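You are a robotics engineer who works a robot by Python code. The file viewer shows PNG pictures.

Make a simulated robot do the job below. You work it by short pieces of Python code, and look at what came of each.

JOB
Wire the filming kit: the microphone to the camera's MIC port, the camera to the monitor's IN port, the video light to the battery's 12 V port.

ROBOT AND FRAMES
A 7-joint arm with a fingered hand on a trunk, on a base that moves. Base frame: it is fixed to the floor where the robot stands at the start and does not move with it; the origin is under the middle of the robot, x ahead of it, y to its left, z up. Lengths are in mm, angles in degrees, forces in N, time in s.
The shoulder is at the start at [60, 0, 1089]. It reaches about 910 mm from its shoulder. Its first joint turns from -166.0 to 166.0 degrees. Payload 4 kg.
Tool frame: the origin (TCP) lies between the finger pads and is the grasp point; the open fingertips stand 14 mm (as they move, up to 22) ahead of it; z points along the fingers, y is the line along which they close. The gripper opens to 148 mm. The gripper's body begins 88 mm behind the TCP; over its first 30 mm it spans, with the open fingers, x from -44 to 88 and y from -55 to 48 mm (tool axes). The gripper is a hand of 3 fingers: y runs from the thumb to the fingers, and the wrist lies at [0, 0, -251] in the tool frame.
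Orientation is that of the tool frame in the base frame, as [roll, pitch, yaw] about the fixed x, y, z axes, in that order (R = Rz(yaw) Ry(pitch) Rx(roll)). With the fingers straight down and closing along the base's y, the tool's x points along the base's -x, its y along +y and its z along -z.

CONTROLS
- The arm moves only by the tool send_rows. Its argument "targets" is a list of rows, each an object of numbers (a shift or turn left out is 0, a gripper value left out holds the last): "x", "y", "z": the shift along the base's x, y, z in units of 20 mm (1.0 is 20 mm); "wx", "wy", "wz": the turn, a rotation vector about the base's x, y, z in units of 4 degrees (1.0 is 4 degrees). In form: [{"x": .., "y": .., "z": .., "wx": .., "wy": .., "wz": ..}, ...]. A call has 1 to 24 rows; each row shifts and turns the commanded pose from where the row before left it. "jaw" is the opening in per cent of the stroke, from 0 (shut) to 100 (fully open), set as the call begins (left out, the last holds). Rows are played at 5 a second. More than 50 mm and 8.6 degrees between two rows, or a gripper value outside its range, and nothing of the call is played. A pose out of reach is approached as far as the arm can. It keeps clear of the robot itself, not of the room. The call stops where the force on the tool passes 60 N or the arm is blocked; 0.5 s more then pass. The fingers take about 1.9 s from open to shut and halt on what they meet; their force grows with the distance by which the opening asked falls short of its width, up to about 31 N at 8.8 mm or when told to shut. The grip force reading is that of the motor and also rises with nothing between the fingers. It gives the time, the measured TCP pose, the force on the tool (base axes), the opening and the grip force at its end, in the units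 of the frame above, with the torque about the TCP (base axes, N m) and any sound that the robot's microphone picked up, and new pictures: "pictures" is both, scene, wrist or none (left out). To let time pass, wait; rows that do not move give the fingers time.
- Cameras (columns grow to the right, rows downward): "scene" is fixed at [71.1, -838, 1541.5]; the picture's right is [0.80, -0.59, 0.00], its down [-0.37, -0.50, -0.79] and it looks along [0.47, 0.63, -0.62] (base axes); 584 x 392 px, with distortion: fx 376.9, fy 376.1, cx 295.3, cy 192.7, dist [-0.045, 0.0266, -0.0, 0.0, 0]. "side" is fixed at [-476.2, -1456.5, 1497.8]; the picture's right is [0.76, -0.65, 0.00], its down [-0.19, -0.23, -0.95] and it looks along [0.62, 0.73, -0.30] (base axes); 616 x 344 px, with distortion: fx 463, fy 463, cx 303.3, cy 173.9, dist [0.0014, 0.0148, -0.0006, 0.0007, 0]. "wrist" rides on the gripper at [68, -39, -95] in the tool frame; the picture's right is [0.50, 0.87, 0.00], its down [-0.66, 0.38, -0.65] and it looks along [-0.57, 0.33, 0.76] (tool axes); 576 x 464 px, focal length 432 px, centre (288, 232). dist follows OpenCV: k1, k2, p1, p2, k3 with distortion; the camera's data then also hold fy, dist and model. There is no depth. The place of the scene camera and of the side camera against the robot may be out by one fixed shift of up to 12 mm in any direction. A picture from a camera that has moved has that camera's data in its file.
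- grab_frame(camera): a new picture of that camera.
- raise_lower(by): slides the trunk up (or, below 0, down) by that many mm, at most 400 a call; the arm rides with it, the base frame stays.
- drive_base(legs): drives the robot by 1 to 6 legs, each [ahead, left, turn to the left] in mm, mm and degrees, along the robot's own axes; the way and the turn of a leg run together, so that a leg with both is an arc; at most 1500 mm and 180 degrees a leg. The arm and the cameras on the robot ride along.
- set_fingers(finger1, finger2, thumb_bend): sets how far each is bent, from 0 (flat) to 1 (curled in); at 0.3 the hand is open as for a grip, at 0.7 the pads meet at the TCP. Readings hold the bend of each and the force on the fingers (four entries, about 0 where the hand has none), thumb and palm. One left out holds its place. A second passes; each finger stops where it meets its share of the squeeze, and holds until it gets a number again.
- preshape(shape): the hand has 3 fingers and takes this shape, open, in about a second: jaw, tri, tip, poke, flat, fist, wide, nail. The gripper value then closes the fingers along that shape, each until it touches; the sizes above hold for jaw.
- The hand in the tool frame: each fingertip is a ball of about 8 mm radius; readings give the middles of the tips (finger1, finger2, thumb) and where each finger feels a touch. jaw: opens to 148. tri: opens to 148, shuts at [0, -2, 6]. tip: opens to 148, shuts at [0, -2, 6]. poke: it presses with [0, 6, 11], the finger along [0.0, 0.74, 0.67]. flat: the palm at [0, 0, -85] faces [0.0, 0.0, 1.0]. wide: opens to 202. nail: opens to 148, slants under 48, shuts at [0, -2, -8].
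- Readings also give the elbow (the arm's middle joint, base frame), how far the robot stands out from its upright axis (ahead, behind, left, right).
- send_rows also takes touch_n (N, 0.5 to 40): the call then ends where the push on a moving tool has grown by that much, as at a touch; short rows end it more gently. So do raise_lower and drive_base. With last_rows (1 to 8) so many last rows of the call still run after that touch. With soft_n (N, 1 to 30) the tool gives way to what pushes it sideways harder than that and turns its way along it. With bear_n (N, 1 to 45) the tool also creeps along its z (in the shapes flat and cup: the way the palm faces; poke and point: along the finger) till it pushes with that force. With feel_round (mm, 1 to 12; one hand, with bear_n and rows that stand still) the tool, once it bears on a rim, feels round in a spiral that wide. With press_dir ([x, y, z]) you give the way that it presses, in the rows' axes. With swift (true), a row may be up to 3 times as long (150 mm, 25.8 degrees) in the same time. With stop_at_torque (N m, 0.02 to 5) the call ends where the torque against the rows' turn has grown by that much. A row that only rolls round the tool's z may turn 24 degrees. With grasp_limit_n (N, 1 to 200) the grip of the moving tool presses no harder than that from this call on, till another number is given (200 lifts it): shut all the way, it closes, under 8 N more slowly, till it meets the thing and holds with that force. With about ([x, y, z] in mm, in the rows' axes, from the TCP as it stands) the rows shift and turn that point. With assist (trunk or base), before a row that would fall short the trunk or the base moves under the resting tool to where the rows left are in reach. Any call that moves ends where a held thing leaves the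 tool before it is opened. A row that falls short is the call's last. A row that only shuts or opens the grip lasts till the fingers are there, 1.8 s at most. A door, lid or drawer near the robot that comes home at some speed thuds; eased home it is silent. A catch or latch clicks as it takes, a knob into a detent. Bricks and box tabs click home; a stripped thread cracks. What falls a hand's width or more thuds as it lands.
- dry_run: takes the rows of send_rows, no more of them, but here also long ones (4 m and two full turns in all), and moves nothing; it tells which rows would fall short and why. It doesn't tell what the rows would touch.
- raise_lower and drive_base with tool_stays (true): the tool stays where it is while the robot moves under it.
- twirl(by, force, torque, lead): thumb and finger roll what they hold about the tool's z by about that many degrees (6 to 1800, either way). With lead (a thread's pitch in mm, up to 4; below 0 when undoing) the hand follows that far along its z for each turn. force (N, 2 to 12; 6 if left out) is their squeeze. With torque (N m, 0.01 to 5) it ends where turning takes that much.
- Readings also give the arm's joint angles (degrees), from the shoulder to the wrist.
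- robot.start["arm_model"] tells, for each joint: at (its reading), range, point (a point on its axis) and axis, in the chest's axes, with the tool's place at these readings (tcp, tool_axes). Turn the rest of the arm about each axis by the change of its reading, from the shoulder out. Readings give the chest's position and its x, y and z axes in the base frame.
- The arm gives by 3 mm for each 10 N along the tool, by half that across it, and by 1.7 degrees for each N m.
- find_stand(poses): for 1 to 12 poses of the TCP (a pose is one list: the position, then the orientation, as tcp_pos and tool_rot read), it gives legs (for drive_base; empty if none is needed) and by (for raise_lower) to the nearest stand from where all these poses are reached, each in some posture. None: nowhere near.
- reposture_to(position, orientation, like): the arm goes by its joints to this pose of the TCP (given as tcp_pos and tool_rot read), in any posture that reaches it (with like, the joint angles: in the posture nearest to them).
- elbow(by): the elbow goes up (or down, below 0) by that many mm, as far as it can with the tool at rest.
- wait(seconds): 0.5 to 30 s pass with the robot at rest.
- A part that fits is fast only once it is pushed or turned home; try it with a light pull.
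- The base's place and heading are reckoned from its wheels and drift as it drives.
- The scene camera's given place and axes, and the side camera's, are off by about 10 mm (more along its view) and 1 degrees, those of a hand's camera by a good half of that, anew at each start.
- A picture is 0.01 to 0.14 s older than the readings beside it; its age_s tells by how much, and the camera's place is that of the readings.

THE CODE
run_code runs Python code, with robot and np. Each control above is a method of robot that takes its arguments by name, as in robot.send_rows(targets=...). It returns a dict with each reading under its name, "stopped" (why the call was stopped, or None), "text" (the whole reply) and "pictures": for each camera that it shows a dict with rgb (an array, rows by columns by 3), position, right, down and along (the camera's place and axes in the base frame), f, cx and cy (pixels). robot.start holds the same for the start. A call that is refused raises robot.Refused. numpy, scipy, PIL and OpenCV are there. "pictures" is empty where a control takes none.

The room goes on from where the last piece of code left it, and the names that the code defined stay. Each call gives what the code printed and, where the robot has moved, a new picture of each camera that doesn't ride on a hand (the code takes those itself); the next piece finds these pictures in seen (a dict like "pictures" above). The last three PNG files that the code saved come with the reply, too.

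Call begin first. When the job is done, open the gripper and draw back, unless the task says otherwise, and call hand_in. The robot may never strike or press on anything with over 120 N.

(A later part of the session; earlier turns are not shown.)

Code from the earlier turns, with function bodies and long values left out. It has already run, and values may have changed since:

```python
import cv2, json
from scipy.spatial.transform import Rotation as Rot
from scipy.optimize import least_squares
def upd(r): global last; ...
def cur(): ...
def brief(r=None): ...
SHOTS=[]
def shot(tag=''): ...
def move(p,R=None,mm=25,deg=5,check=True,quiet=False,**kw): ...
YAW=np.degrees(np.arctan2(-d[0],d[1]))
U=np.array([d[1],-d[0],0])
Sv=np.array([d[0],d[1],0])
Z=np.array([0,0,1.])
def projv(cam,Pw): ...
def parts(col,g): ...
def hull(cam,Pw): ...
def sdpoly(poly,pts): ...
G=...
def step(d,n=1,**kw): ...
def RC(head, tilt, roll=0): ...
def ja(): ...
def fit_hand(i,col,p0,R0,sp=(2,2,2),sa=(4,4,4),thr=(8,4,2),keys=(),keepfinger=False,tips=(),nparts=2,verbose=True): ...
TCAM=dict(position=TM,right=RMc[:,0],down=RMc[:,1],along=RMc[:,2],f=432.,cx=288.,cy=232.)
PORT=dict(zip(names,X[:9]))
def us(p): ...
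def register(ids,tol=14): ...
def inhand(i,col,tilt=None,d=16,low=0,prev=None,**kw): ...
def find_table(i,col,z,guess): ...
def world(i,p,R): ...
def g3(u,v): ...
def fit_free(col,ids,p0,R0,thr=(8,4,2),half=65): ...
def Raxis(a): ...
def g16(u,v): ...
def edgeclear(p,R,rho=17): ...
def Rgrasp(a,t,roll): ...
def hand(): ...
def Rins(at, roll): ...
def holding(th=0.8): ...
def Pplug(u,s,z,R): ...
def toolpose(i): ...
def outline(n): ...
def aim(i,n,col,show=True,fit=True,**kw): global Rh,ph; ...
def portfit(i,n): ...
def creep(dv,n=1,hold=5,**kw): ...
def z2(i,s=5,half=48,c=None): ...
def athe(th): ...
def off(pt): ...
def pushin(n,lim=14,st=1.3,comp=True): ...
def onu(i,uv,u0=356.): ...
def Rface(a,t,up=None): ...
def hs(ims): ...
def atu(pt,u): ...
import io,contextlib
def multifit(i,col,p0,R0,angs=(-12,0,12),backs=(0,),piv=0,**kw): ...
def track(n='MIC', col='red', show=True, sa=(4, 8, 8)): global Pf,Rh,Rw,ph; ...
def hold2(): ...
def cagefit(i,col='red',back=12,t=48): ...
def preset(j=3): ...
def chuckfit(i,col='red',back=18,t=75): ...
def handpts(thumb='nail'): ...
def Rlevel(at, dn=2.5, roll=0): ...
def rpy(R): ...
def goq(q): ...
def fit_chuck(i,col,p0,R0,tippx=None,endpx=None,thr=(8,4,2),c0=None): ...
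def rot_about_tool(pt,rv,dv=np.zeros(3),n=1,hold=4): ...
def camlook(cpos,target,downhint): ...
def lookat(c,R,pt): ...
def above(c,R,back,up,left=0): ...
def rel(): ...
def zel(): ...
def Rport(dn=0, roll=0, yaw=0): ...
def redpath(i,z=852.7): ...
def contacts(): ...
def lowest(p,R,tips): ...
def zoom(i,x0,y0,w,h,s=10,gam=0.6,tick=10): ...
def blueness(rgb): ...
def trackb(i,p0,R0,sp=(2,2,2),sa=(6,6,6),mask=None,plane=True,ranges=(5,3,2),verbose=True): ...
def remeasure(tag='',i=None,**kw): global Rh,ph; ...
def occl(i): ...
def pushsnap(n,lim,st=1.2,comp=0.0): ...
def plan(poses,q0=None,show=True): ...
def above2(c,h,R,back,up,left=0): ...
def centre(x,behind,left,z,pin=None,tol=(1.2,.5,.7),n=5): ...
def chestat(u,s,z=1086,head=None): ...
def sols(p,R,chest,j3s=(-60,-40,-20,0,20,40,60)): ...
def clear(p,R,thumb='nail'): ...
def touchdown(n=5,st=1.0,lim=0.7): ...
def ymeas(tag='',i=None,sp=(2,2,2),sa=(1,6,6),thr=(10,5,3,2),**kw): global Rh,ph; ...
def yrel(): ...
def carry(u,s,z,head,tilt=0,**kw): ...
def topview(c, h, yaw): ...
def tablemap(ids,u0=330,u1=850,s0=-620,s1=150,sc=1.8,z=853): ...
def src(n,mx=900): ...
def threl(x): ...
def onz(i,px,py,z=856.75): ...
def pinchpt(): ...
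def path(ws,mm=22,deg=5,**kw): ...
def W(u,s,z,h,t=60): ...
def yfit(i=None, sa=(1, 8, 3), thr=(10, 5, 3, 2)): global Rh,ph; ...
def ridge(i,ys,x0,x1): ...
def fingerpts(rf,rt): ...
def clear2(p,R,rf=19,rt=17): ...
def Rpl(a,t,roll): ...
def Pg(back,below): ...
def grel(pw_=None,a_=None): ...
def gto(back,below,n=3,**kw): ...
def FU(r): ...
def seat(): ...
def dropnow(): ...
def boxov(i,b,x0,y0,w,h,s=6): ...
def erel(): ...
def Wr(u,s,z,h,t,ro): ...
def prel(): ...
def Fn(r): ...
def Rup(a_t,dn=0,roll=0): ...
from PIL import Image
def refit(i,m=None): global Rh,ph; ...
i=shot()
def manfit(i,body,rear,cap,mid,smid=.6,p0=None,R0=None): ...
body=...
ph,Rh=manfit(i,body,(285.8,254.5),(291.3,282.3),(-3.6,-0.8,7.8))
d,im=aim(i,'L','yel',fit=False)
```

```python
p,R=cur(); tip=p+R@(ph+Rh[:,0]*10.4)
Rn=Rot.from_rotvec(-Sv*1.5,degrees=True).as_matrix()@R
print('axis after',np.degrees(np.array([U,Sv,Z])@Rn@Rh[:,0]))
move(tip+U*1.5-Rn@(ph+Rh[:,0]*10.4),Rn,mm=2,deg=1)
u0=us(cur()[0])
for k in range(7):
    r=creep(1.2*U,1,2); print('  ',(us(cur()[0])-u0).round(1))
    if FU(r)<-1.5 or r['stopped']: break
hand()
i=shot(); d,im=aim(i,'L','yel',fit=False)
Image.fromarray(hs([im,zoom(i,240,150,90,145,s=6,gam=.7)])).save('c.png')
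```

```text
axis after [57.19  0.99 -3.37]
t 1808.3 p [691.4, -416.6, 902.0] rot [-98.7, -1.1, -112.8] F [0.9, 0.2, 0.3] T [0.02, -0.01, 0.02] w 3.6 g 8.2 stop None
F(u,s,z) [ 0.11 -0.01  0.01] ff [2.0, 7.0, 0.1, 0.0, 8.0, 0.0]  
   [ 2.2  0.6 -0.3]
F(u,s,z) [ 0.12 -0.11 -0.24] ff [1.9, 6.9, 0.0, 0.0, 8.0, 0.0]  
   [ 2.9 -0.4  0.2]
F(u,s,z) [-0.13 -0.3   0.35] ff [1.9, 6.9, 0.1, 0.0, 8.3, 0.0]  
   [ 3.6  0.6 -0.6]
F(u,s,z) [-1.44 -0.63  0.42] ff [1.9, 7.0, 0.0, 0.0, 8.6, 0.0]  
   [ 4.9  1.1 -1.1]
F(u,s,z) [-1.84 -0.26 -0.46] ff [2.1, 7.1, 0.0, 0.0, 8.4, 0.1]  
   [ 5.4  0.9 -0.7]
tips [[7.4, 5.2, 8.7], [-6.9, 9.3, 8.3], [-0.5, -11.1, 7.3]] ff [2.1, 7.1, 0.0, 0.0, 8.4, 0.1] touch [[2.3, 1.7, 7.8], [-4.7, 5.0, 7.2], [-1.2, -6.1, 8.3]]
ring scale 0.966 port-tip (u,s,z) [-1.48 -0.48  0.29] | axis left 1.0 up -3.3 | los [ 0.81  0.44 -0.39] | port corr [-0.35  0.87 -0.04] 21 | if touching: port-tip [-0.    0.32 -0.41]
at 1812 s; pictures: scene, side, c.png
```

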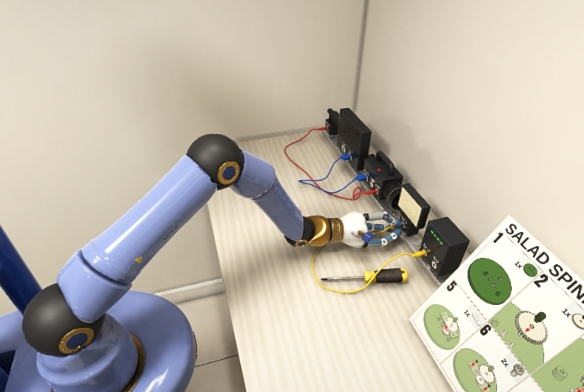

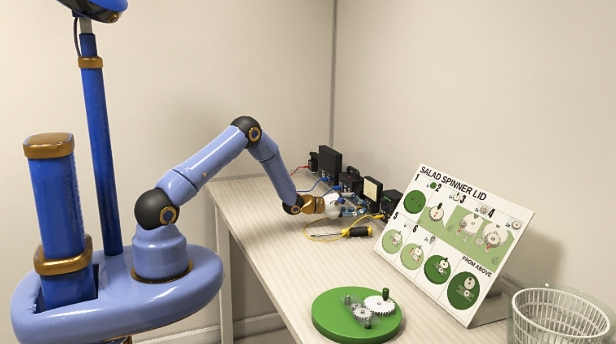

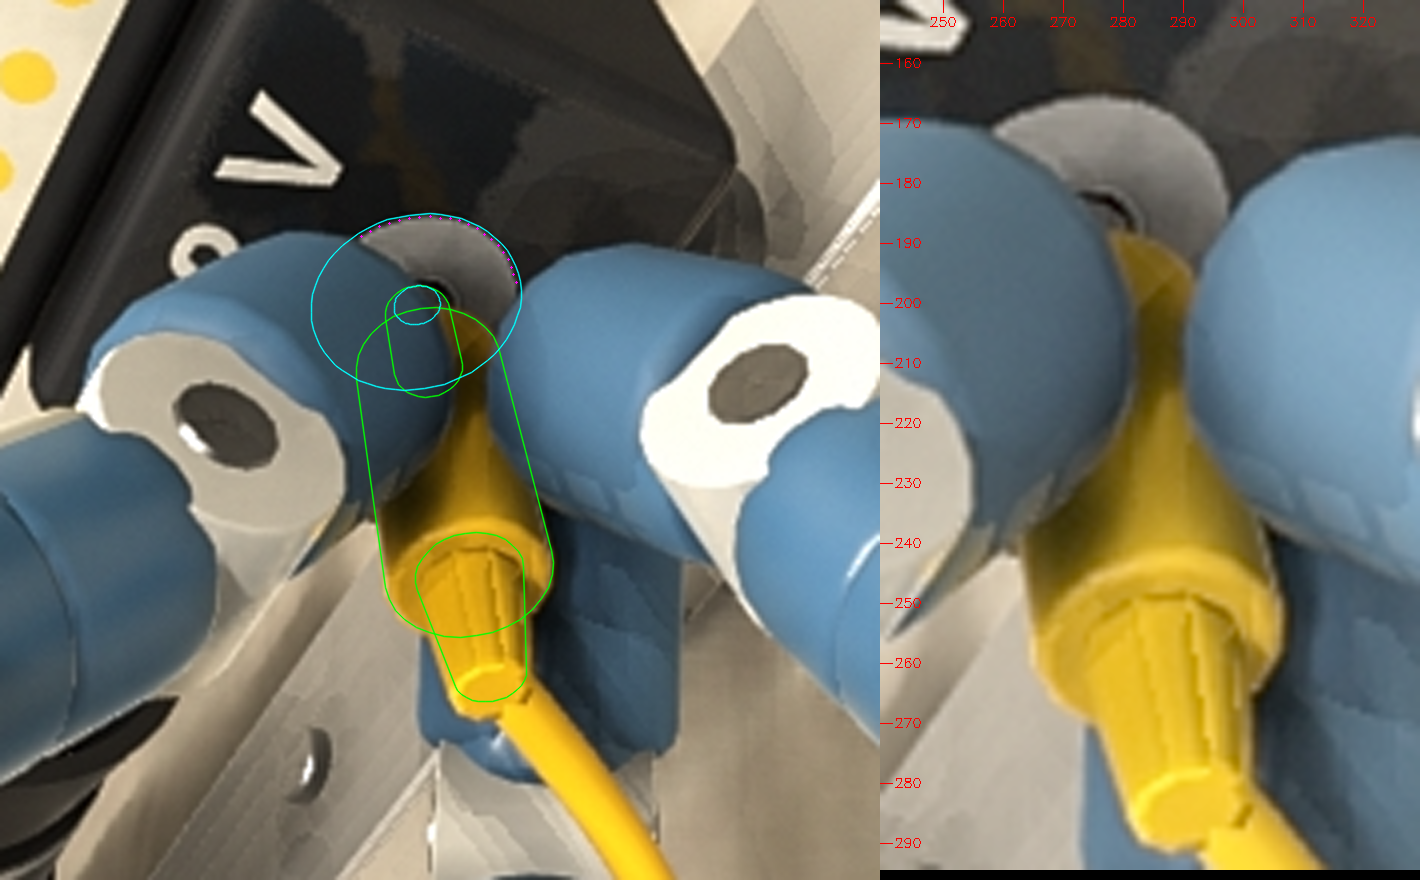

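```python
for k in range(4):
    r=creep(1.2*U,1,3); print('  ',(us(cur()[0])-u0).round(1))
    if FU(r)<-4.5 or r['stopped']: break
hand()
i=shot()
Image.fromarray(hs([zoom(i-1,240,150,90,145,s=6,gam=.7),zoom(i,240,150,90,145,s=6,gam=.7)])).save('c.png')
```

```text
F(u,s,z) [-2.84  0.12 -0.1 ] ff [2.1, 7.2, 0.0, 0.0, 8.3, 0.0]  
   [ 5.6  1.8 -0.3]
F(u,s,z) [-3.92 -0.19  0.16] ff [2.4, 7.3, 0.0, 0.0, 8.6, 0.1]  
   [ 6.1  1.4 -0.3]
F(u,s,z) [-5.02 -0.43  0.3 ] ff [2.4, 7.6, 0.0, 0.0, 8.8, 0.0]  
   [7.2 0.1 0.2]
tips [[7.4, 5.2, 8.7], [-6.1, 10.1, 8.0], [-0.5, -11.1, 7.3]] ff [2.4, 7.6, 0.0, 0.0, 8.8, 0.0] touch [[2.3, 2.3, 8.8], [-5.1, 4.9, 8.6], [-1.2, -6.0, 8.4]]
at 1814 s; pictures: scene, side, c.png
```

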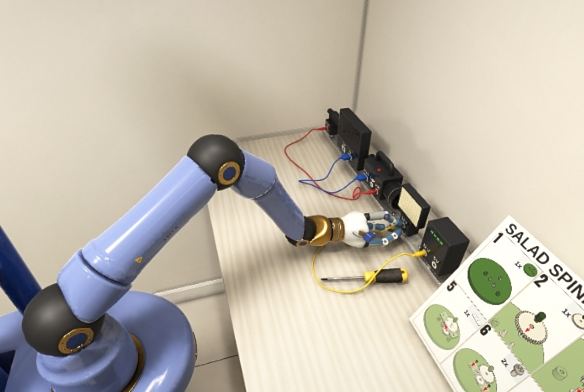

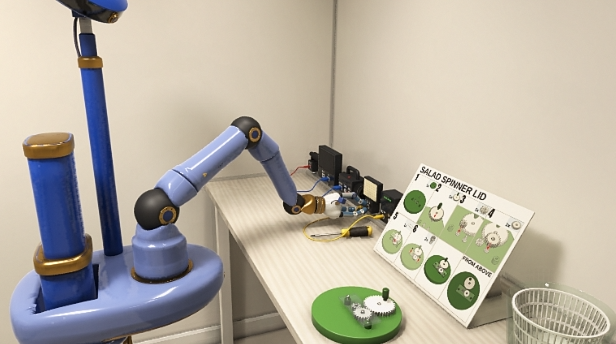

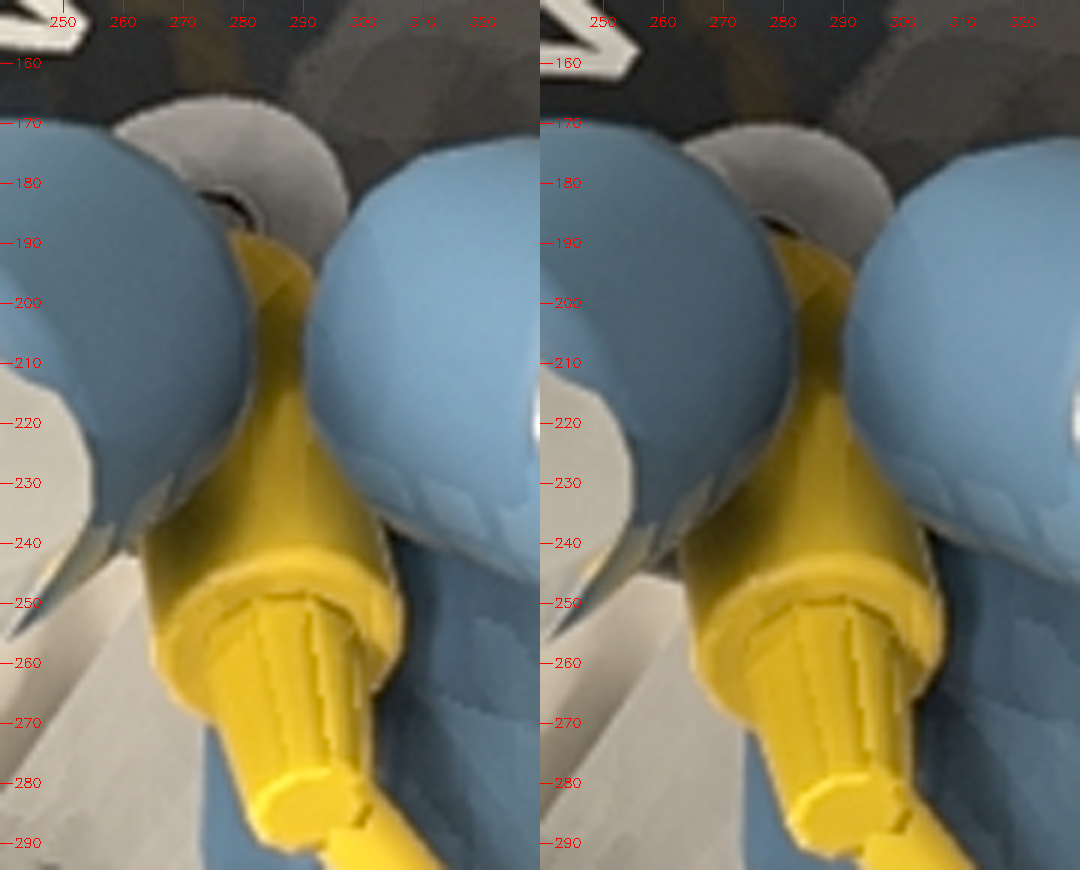

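```python
r=pushsnap(5,10,st=1.3,comp=.25); print((us(cur()[0])-u0).round(1)); hand()
i=shot()
Image.fromarray(hs([zoom(i-1,240,150,90,145,s=6,gam=.7),zoom(i,240,150,90,145,s=6,gam=.7)])).save('c.png')
```

```text
F(u,s,z) [-6.34 -0.45  0.07] ff [2.5, 8.0, 0.0, 0.0, 9.3, 0.1]  
F(u,s,z) [-7.34 -0.37 -0.4 ] ff [2.6, 8.2, 0.0, 0.0, 8.9, 0.0]  
F(u,s,z) [-8.45 -0.63  0.26] ff [2.8, 8.3, 0.1, 0.0, 9.5, 0.1]  
F(u,s,z) [-9.42 -0.46  0.29] ff [2.9, 8.4, 0.0, 0.0, 9.8, 0.1]  
F(u,s,z) [-11.    -0.7    0.66] ff [3.1, 8.6, 0.0, 0.0, 10.2, 0.0]  
[10.7 -0.7  1.2]
tips [[7.4, 5.2, 8.7], [-5.8, 10.8, 8.3], [-0.5, -11.1, 7.3]] ff [3.1, 8.6, 0.0, 0.0, 10.2, 0.0] touch [[1.6, 1.8, 8.0], [-5.4, 5.7, 8.5], [-1.2, -5.9, 6.4]]
at 1819 s; pictures: scene, side, c.png
```

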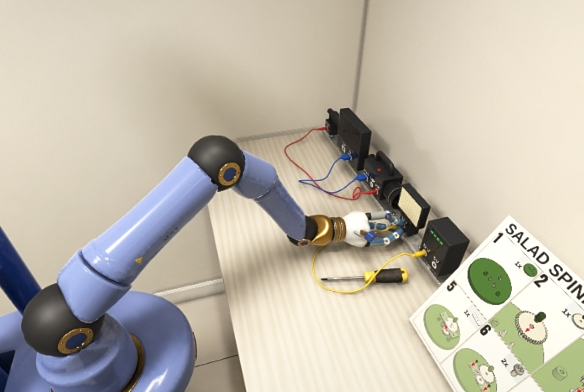

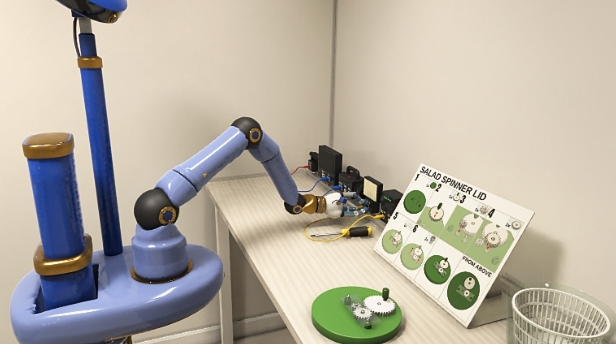

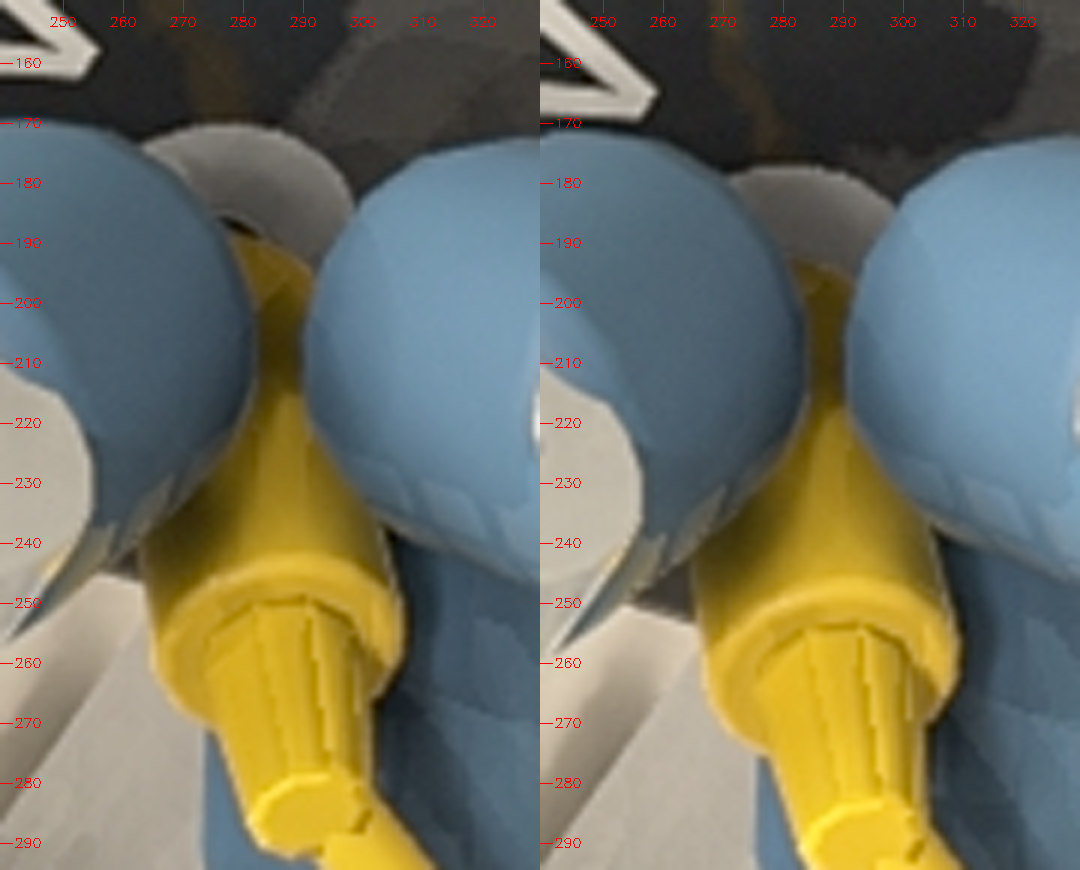

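```python
r=pushsnap(3,13.5,st=1.3,comp=.25); print((us(cur()[0])-u0).round(1)); hand()
i=shot()
Image.fromarray(hs([zoom(i-1,240,150,90,160,s=6,gam=.7),zoom(i,240,150,90,160,s=6,gam=.7)])).save('c.png')
```

```text
F(u,s,z) [-7.92  0.02  0.18] ff [2.8, 8.6, 0.0, 0.0, 9.7, 0.1]  ['heard: snap']
SOUND []
[14.9  0.5  0.2]
tips [[7.4, 5.2, 8.7], [-5.8, 10.8, 8.3], [-0.5, -11.1, 7.3]] ff [2.8, 8.6, 0.0, 0.0, 9.7, 0.1] touch [[2.3, 2.5, 7.4], [-5.0, 6.4, 7.7], [-1.5, -5.6, 7.3]]
at 1820 s; pictures: scene, side, c.png
```

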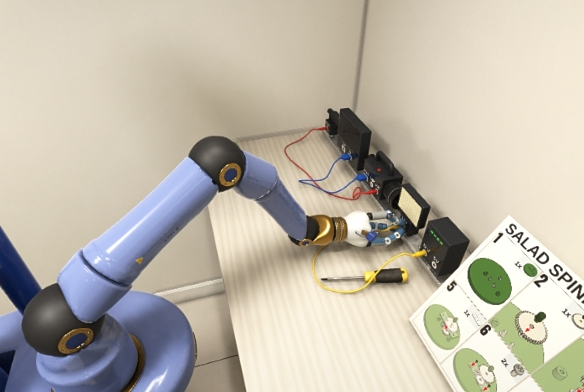

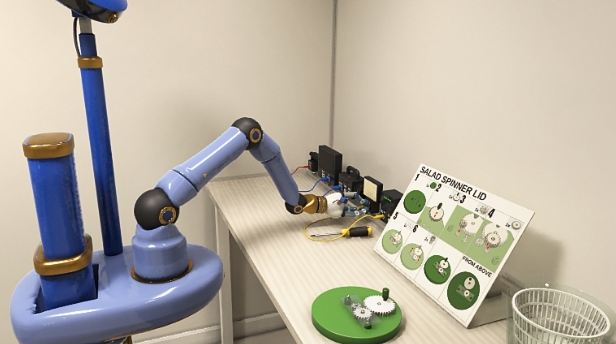

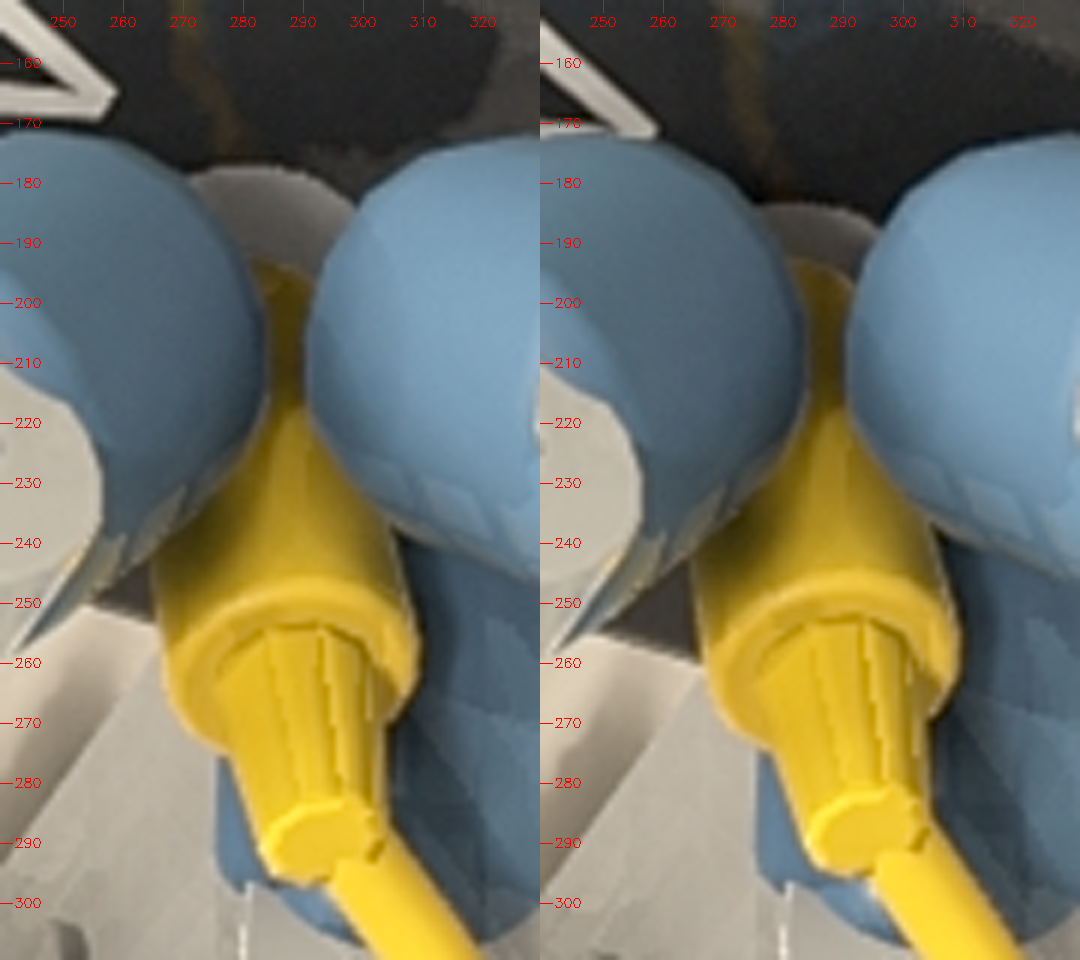

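```python
for k in range(3):
    r=creep(1.0*U,1,3); print('   u',(us(cur()[0])-u0).round(1))
    if FU(r)<-11.5: break
print('ease off and pull')
for k in range(9):
    r=creep(-1.6*U if FU(r)<-3 else -1.0*U,1,3); print('   u',(us(cur()[0])-u0).round(1))
    if FU(r)>2.2: break
ipull=shot()
print('press again')
for k in range(8):
    r=creep(1.5*U,1,3); print('   u',(us(cur()[0])-u0).round(1))
    if FU(r)<-8.5: break
ipress=shot()
for k in range(7):
    r=creep(-1.3*U,1,3)
    if FU(r)>-0.7: break
hand()
Image.fromarray(hs([zoom(ipull,240,150,90,160,s=6,gam=.7),zoom(ipress,240,150,90,160,s=6,gam=.7)])).save('c.png')
```

```text
F(u,s,z) [-9.08 -0.99  0.18] ff [2.8, 8.7, 0.0, 0.0, 9.9, 0.0]  
   u [14.4  0.9 -0.1]
F(u,s,z) [-10.4   -0.52   0.15] ff [3.0, 8.8, 0.0, 0.0, 10.1, 0.0]  
   u [14.6  1.  -0.1]
F(u,s,z) [-11.25  -1.04   0.33] ff [3.0, 9.0, 0.1, 0.0, 10.2, 0.0]  
   u [16.2  1.  -0.5]
ease off and pull
F(u,s,z) [-8.57 -0.67 -0.24] ff [2.5, 8.9, 0.0, 0.1, 9.7, 0.0]  
   u [15.9  0.9 -0.6]
F(u,s,z) [-3.83 -0.46 -0.51] ff [2.3, 8.1, 0.0, 0.0, 9.0, 0.0]  
   u [16.1 -0.1  0.8]
F(u,s,z) [-1.09 -0.42  0.41] ff [2.0, 7.5, 0.0, 0.1, 8.6, 0.0]  
   u [15.7 -0.1  0.7]
F(u,s,z) [-0.62 -0.3   0.35] ff [1.8, 7.4, 0.1, 0.0, 8.8, 0.1]  
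   u [15.3  0.1 -0.5]
F(u,s,z) [ 1.17 -0.88  0.39] ff [1.8, 7.0, 0.0, 0.0, 8.5, 0.1]  
   u [15.   0.2 -0.7]
F(u,s,z) [ 3.78 -0.21 -0.72] ff [1.7, 6.8, 0.0, 0.1, 7.0, 0.0]  
   u [14.5 -0.2 -1. ]
press again
F(u,s,z) [ 1.1  -0.39 -1.03] ff [1.9, 7.6, 0.0, 0.0, 7.2, 0.0]  
   u [14.9 -0.2 -0.9]
F(u,s,z) [-2.18 -0.27  0.  ] ff [1.9, 7.4, 0.0, 0.1, 7.9, 0.0]  
   u [15.5  0.1  0.3]
F(u,s,z) [-5.11 -1.1  -0.82] ff [2.6, 8.2, 0.0, 0.0, 8.2, 0.1]  
   u [16.   0.3  0.7]
F(u,s,z) [-7.49 -1.34  0.02] ff [2.8, 8.6, 0.1, 0.0, 9.2, 0.1]  
   u [16.5 -0.1 -0.1]
F(u,s,z) [-9.66 -0.7   0.19] ff [2.9, 8.9, 0.0, 0.0, 9.8, 0.0]  
   u [17.1 -0.1  0. ]
F(u,s,z) [-9.03 -1.52 -0.14] ff [2.9, 8.9, 0.1, 0.0, 9.7, 0.0]  
F(u,s,z) [-6.01 -0.69 -0.27] ff [2.4, 8.6, 0.1, 0.0, 9.2, 0.0]  
F(u,s,z) [-3.54 -0.08 -0.12] ff [2.0, 8.2, 0.0, 0.1, 8.7, 0.0]  
F(u,s,z) [-1.51 -0.52 -0.11] ff [2.0, 7.7, 0.0, 0.0, 8.5, 0.0]  
F(u,s,z) [ 2.33  0.17 -1.07] ff [1.6, 7.7, 0.1, 0.0, 6.5, 0.0]  
tips [[7.7, 4.5, 9.2], [-7.0, 10.7, 9.0], [0.2, -10.9, 6.8]] ff [1.6, 7.7, 0.1, 0.0, 6.5, 0.0] touch [[1.2, 2.9, 8.5], [-5.4, 5.8, 7.6], [-1.6, -5.1, 7.3]]
at 1837 s; pictures: scene, side, c.png
```

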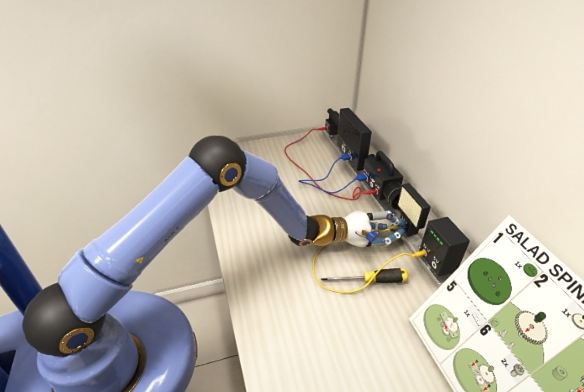

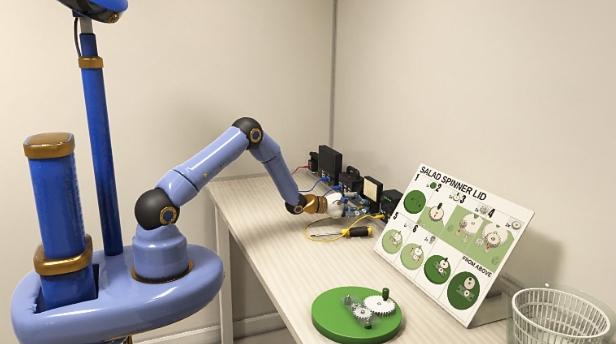

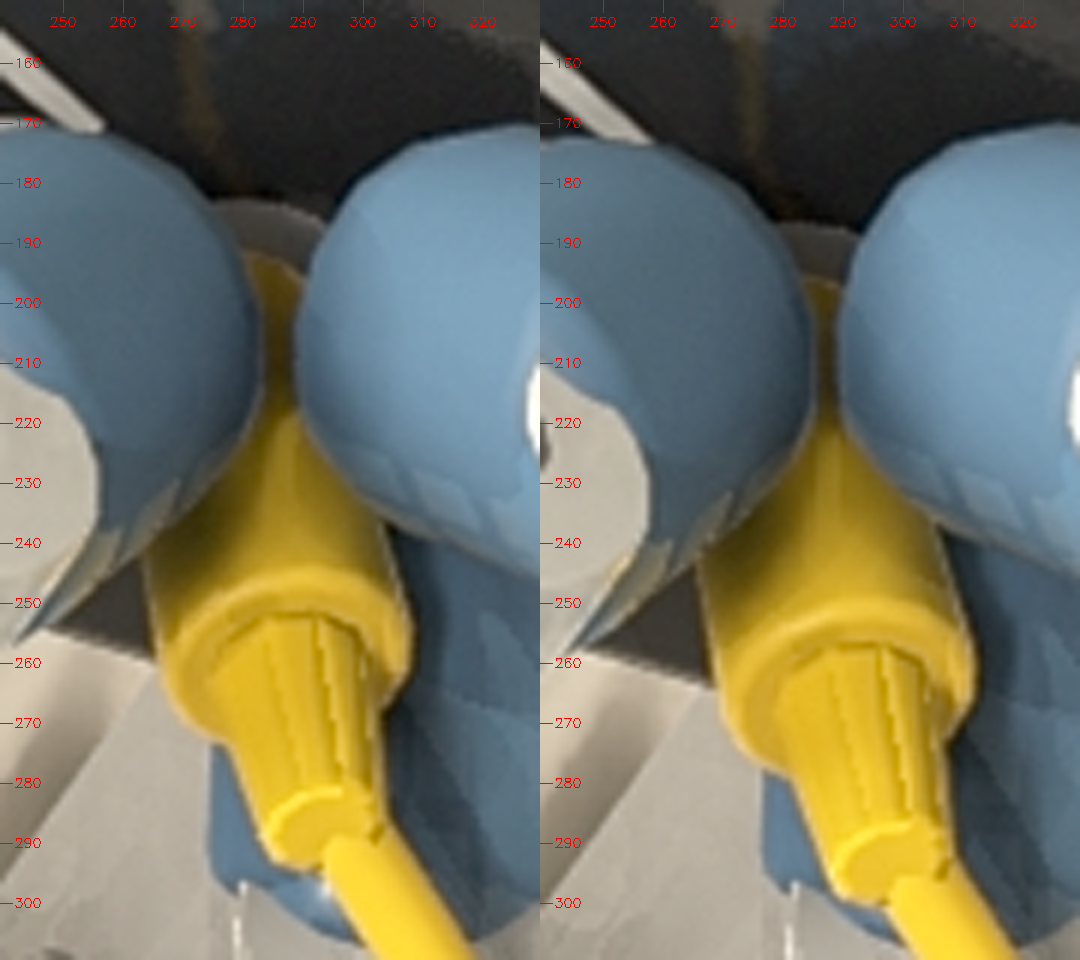

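```python
r=creep(1.2*U,1,3)
r=upd(robot.send_rows(targets=[{}]*4,jaw=13)); brief(); hand()
i1=shot('Bfree')
step(-U*14+Z*3,3,touch_n=3); hand()
r=upd(robot.send_rows(targets=[{}]*3,jaw=22,grasp_limit_n=200)); hand()
i2=shot('Bfree')
Image.fromarray(hs([SHOTS[i1]['cam']['rgb'],SHOTS[i2]['cam']['rgb']])).save('c.png')
```

```text
F(u,s,z) [ 0.17  0.21 -0.39] ff [1.7, 7.2, 0.1, 0.1, 7.7, 0.0]  
t 1839.6 p [705.1, -422.7, 902.6] rot [-98.7, -1.0, -112.9] F [0.2, 0.9, 0.7] T [0.01, -0.04, 0.02] w 19.7 g 0.0 stop None
tips [[14.9, 8.8, 5.9], [-16.7, 8.6, 6.3], [0.3, -17.5, 6.5]] ff [0.0, 0.0, 0.1, 0.1, 0.1, 0.1] touch None
t 1840.6 p [692.1, -417.4, 904.2] rot [-98.8, -1.1, -112.8] F [0.9, 0.3, 0.0] T [0.02, -0.01, -0.01] w 19.7 g 0.0 stop None
tips [[14.9, 8.8, 5.9], [-16.7, 8.6, 6.3], [0.3, -17.5, 6.5]] ff [0.0, 0.1, 0.0, 0.0, 0.0, 0.0] touch None
tips [[20.3, 11.5, 6.5], [-20.2, 11.7, 6.2], [-0.6, -24.7, 6.5]] ff [0.1, 0.0, 0.0, 0.0, 0.0, 0.1] touch None
at 1842 s; pictures: scene, side, c.png
```

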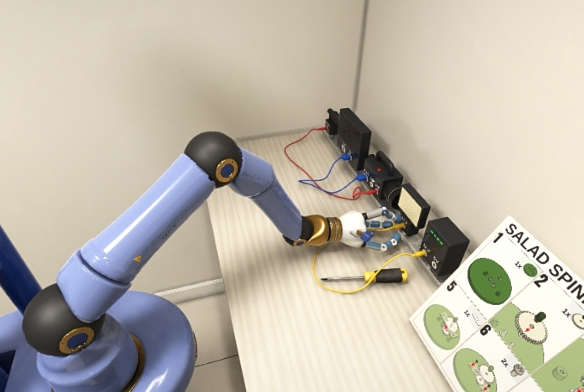

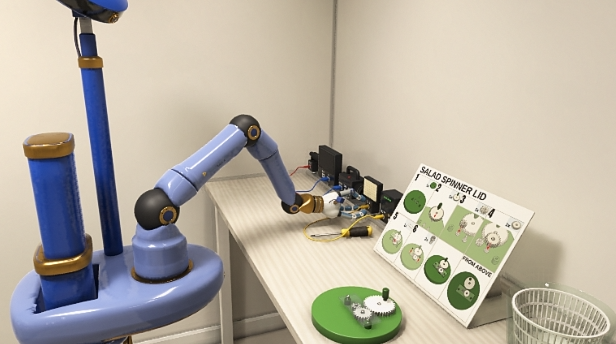

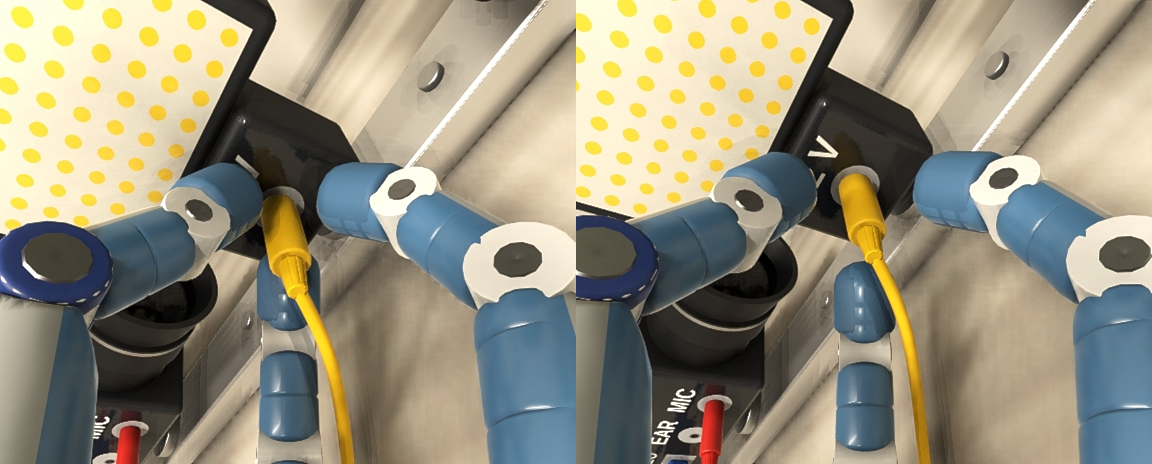

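```python
step(Z*28-U*4,4,touch_n=3); hand()
upd(robot.wait(seconds=.5)); i3=shot('Bfree')
step(Z*25-U*15,4,touch_n=3)
upd(robot.wait(seconds=.5)); i4=shot('Bfree')
out=fit_free('yel',[i2,i3,i4],PORT['L'],Raxis(U))
print(us(out[0]))
Image.fromarray(hs([SHOTS[i3]['cam']['rgb'],SHOTS[i4]['cam']['rgb']])).save('c.png')
```

```text
t 1843.4 p [689.3, -415.4, 933.7] rot [-98.7, -1.1, -112.8] F [-1.0, 0.3, -0.2] T [-0.01, 0.0, -0.02] w 32.4 g 0.1 stop None
tips [[20.3, 11.5, 6.5], [-20.2, 11.7, 6.2], [-0.6, -24.7, 6.5]] ff [0.1, 0.1, 0.0, 0.0, 0.0, 0.0] touch None
t 1845.5 p [673.8, -411.6, 957.1] rot [-98.6, -1.0, -112.8] F [1.0, 0.8, 0.2] T [-0.03, 0.02, 0.02] w 32.4 g 0.1 stop None
yel us [ 824.28 -175.27  900.47] head -16.6 droop 2.3 off [-0.1 -0.1  0.2  0.1  0.4 -0.  -0.1 -0.3 -0.1] n [171, 105, 44]
[ 824.28 -175.27  900.47]
at 1846 s; pictures: scene, side, c.png
```

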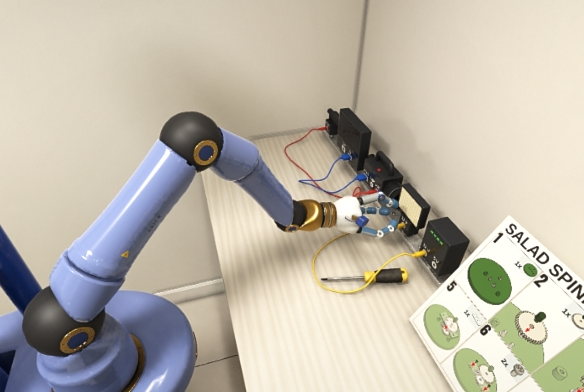

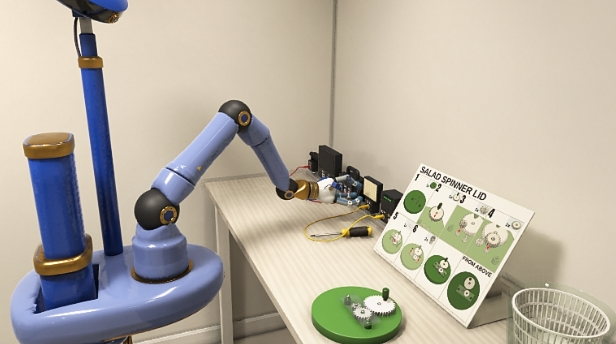

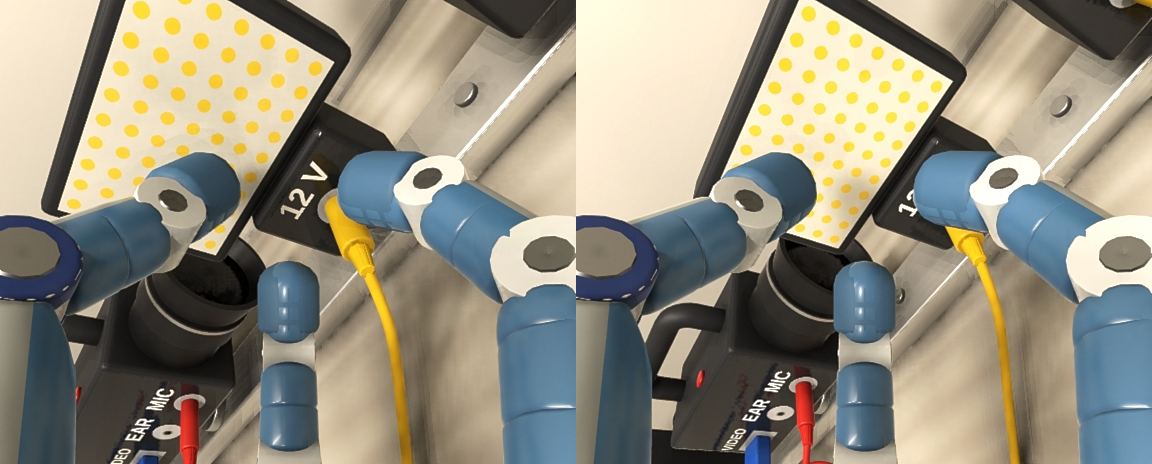

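```python
p,R=cur()
move(p+Z*60-U*40,R,mm=15,touch_n=5)
move(p+Z*170-U*130,RC(YAW,55,0),mm=20,deg=4); ja()
upd(robot.wait(seconds=.5)); iS=shot('survey')
a=robot.grab_frame(camera='scene')['pictures']['scene']['rgb']; b=robot.grab_frame(camera='side')['pictures']['side']['rgb']
print(robot.start['pictures'].keys())
a0=robot.start['pictures']['scene']['rgb']; b0=robot.start['pictures']['side']['rgb']
cr=lambda im,x,y,w,h,s:cv2.resize(im[y:y+h,x:x+w],None,fx=s,fy=s,interpolation=cv2.INTER_CUBIC)
Image.fromarray(hs([cr(a0,270,95,220,225,4),cr(a,270,95,220,225,4)])).save('a.png')
Image.fromarray(np.vstack([cr(b0,240,130,376,214,3),cr(b,240,130,376,214,3)])).save('b.png')
Image.fromarray(cr(SHOTS[iS]['cam']['rgb'],0,0,576,464,2)).save('c.png')
```

```text
t 1849.3 p [636.3, -398.7, 1018.8] rot [-98.7, -1.0, -112.8] F [-0.1, 0.5, 0.5] T [0.02, -0.01, -0.02] w 32.4 g 0.1 stop None
t 1851.5 p [550.0, -372.0, 1126.1] rot [-124.6, 0.3, -108.0] F [1.1, 0.0, 0.0] T [0.02, -0.04, 0.03] w 32.5 g 0.0 stop None
J [-29.9, 4.2, -4.9, 111.9, -62.3, 23.2, -104.1] elbow [ 156.59 -312.02 1374.92]
dict_keys(['scene', 'wrist', 'side'])
at 1852 s; pictures: scene, side, a.png, b.png, c.png
```

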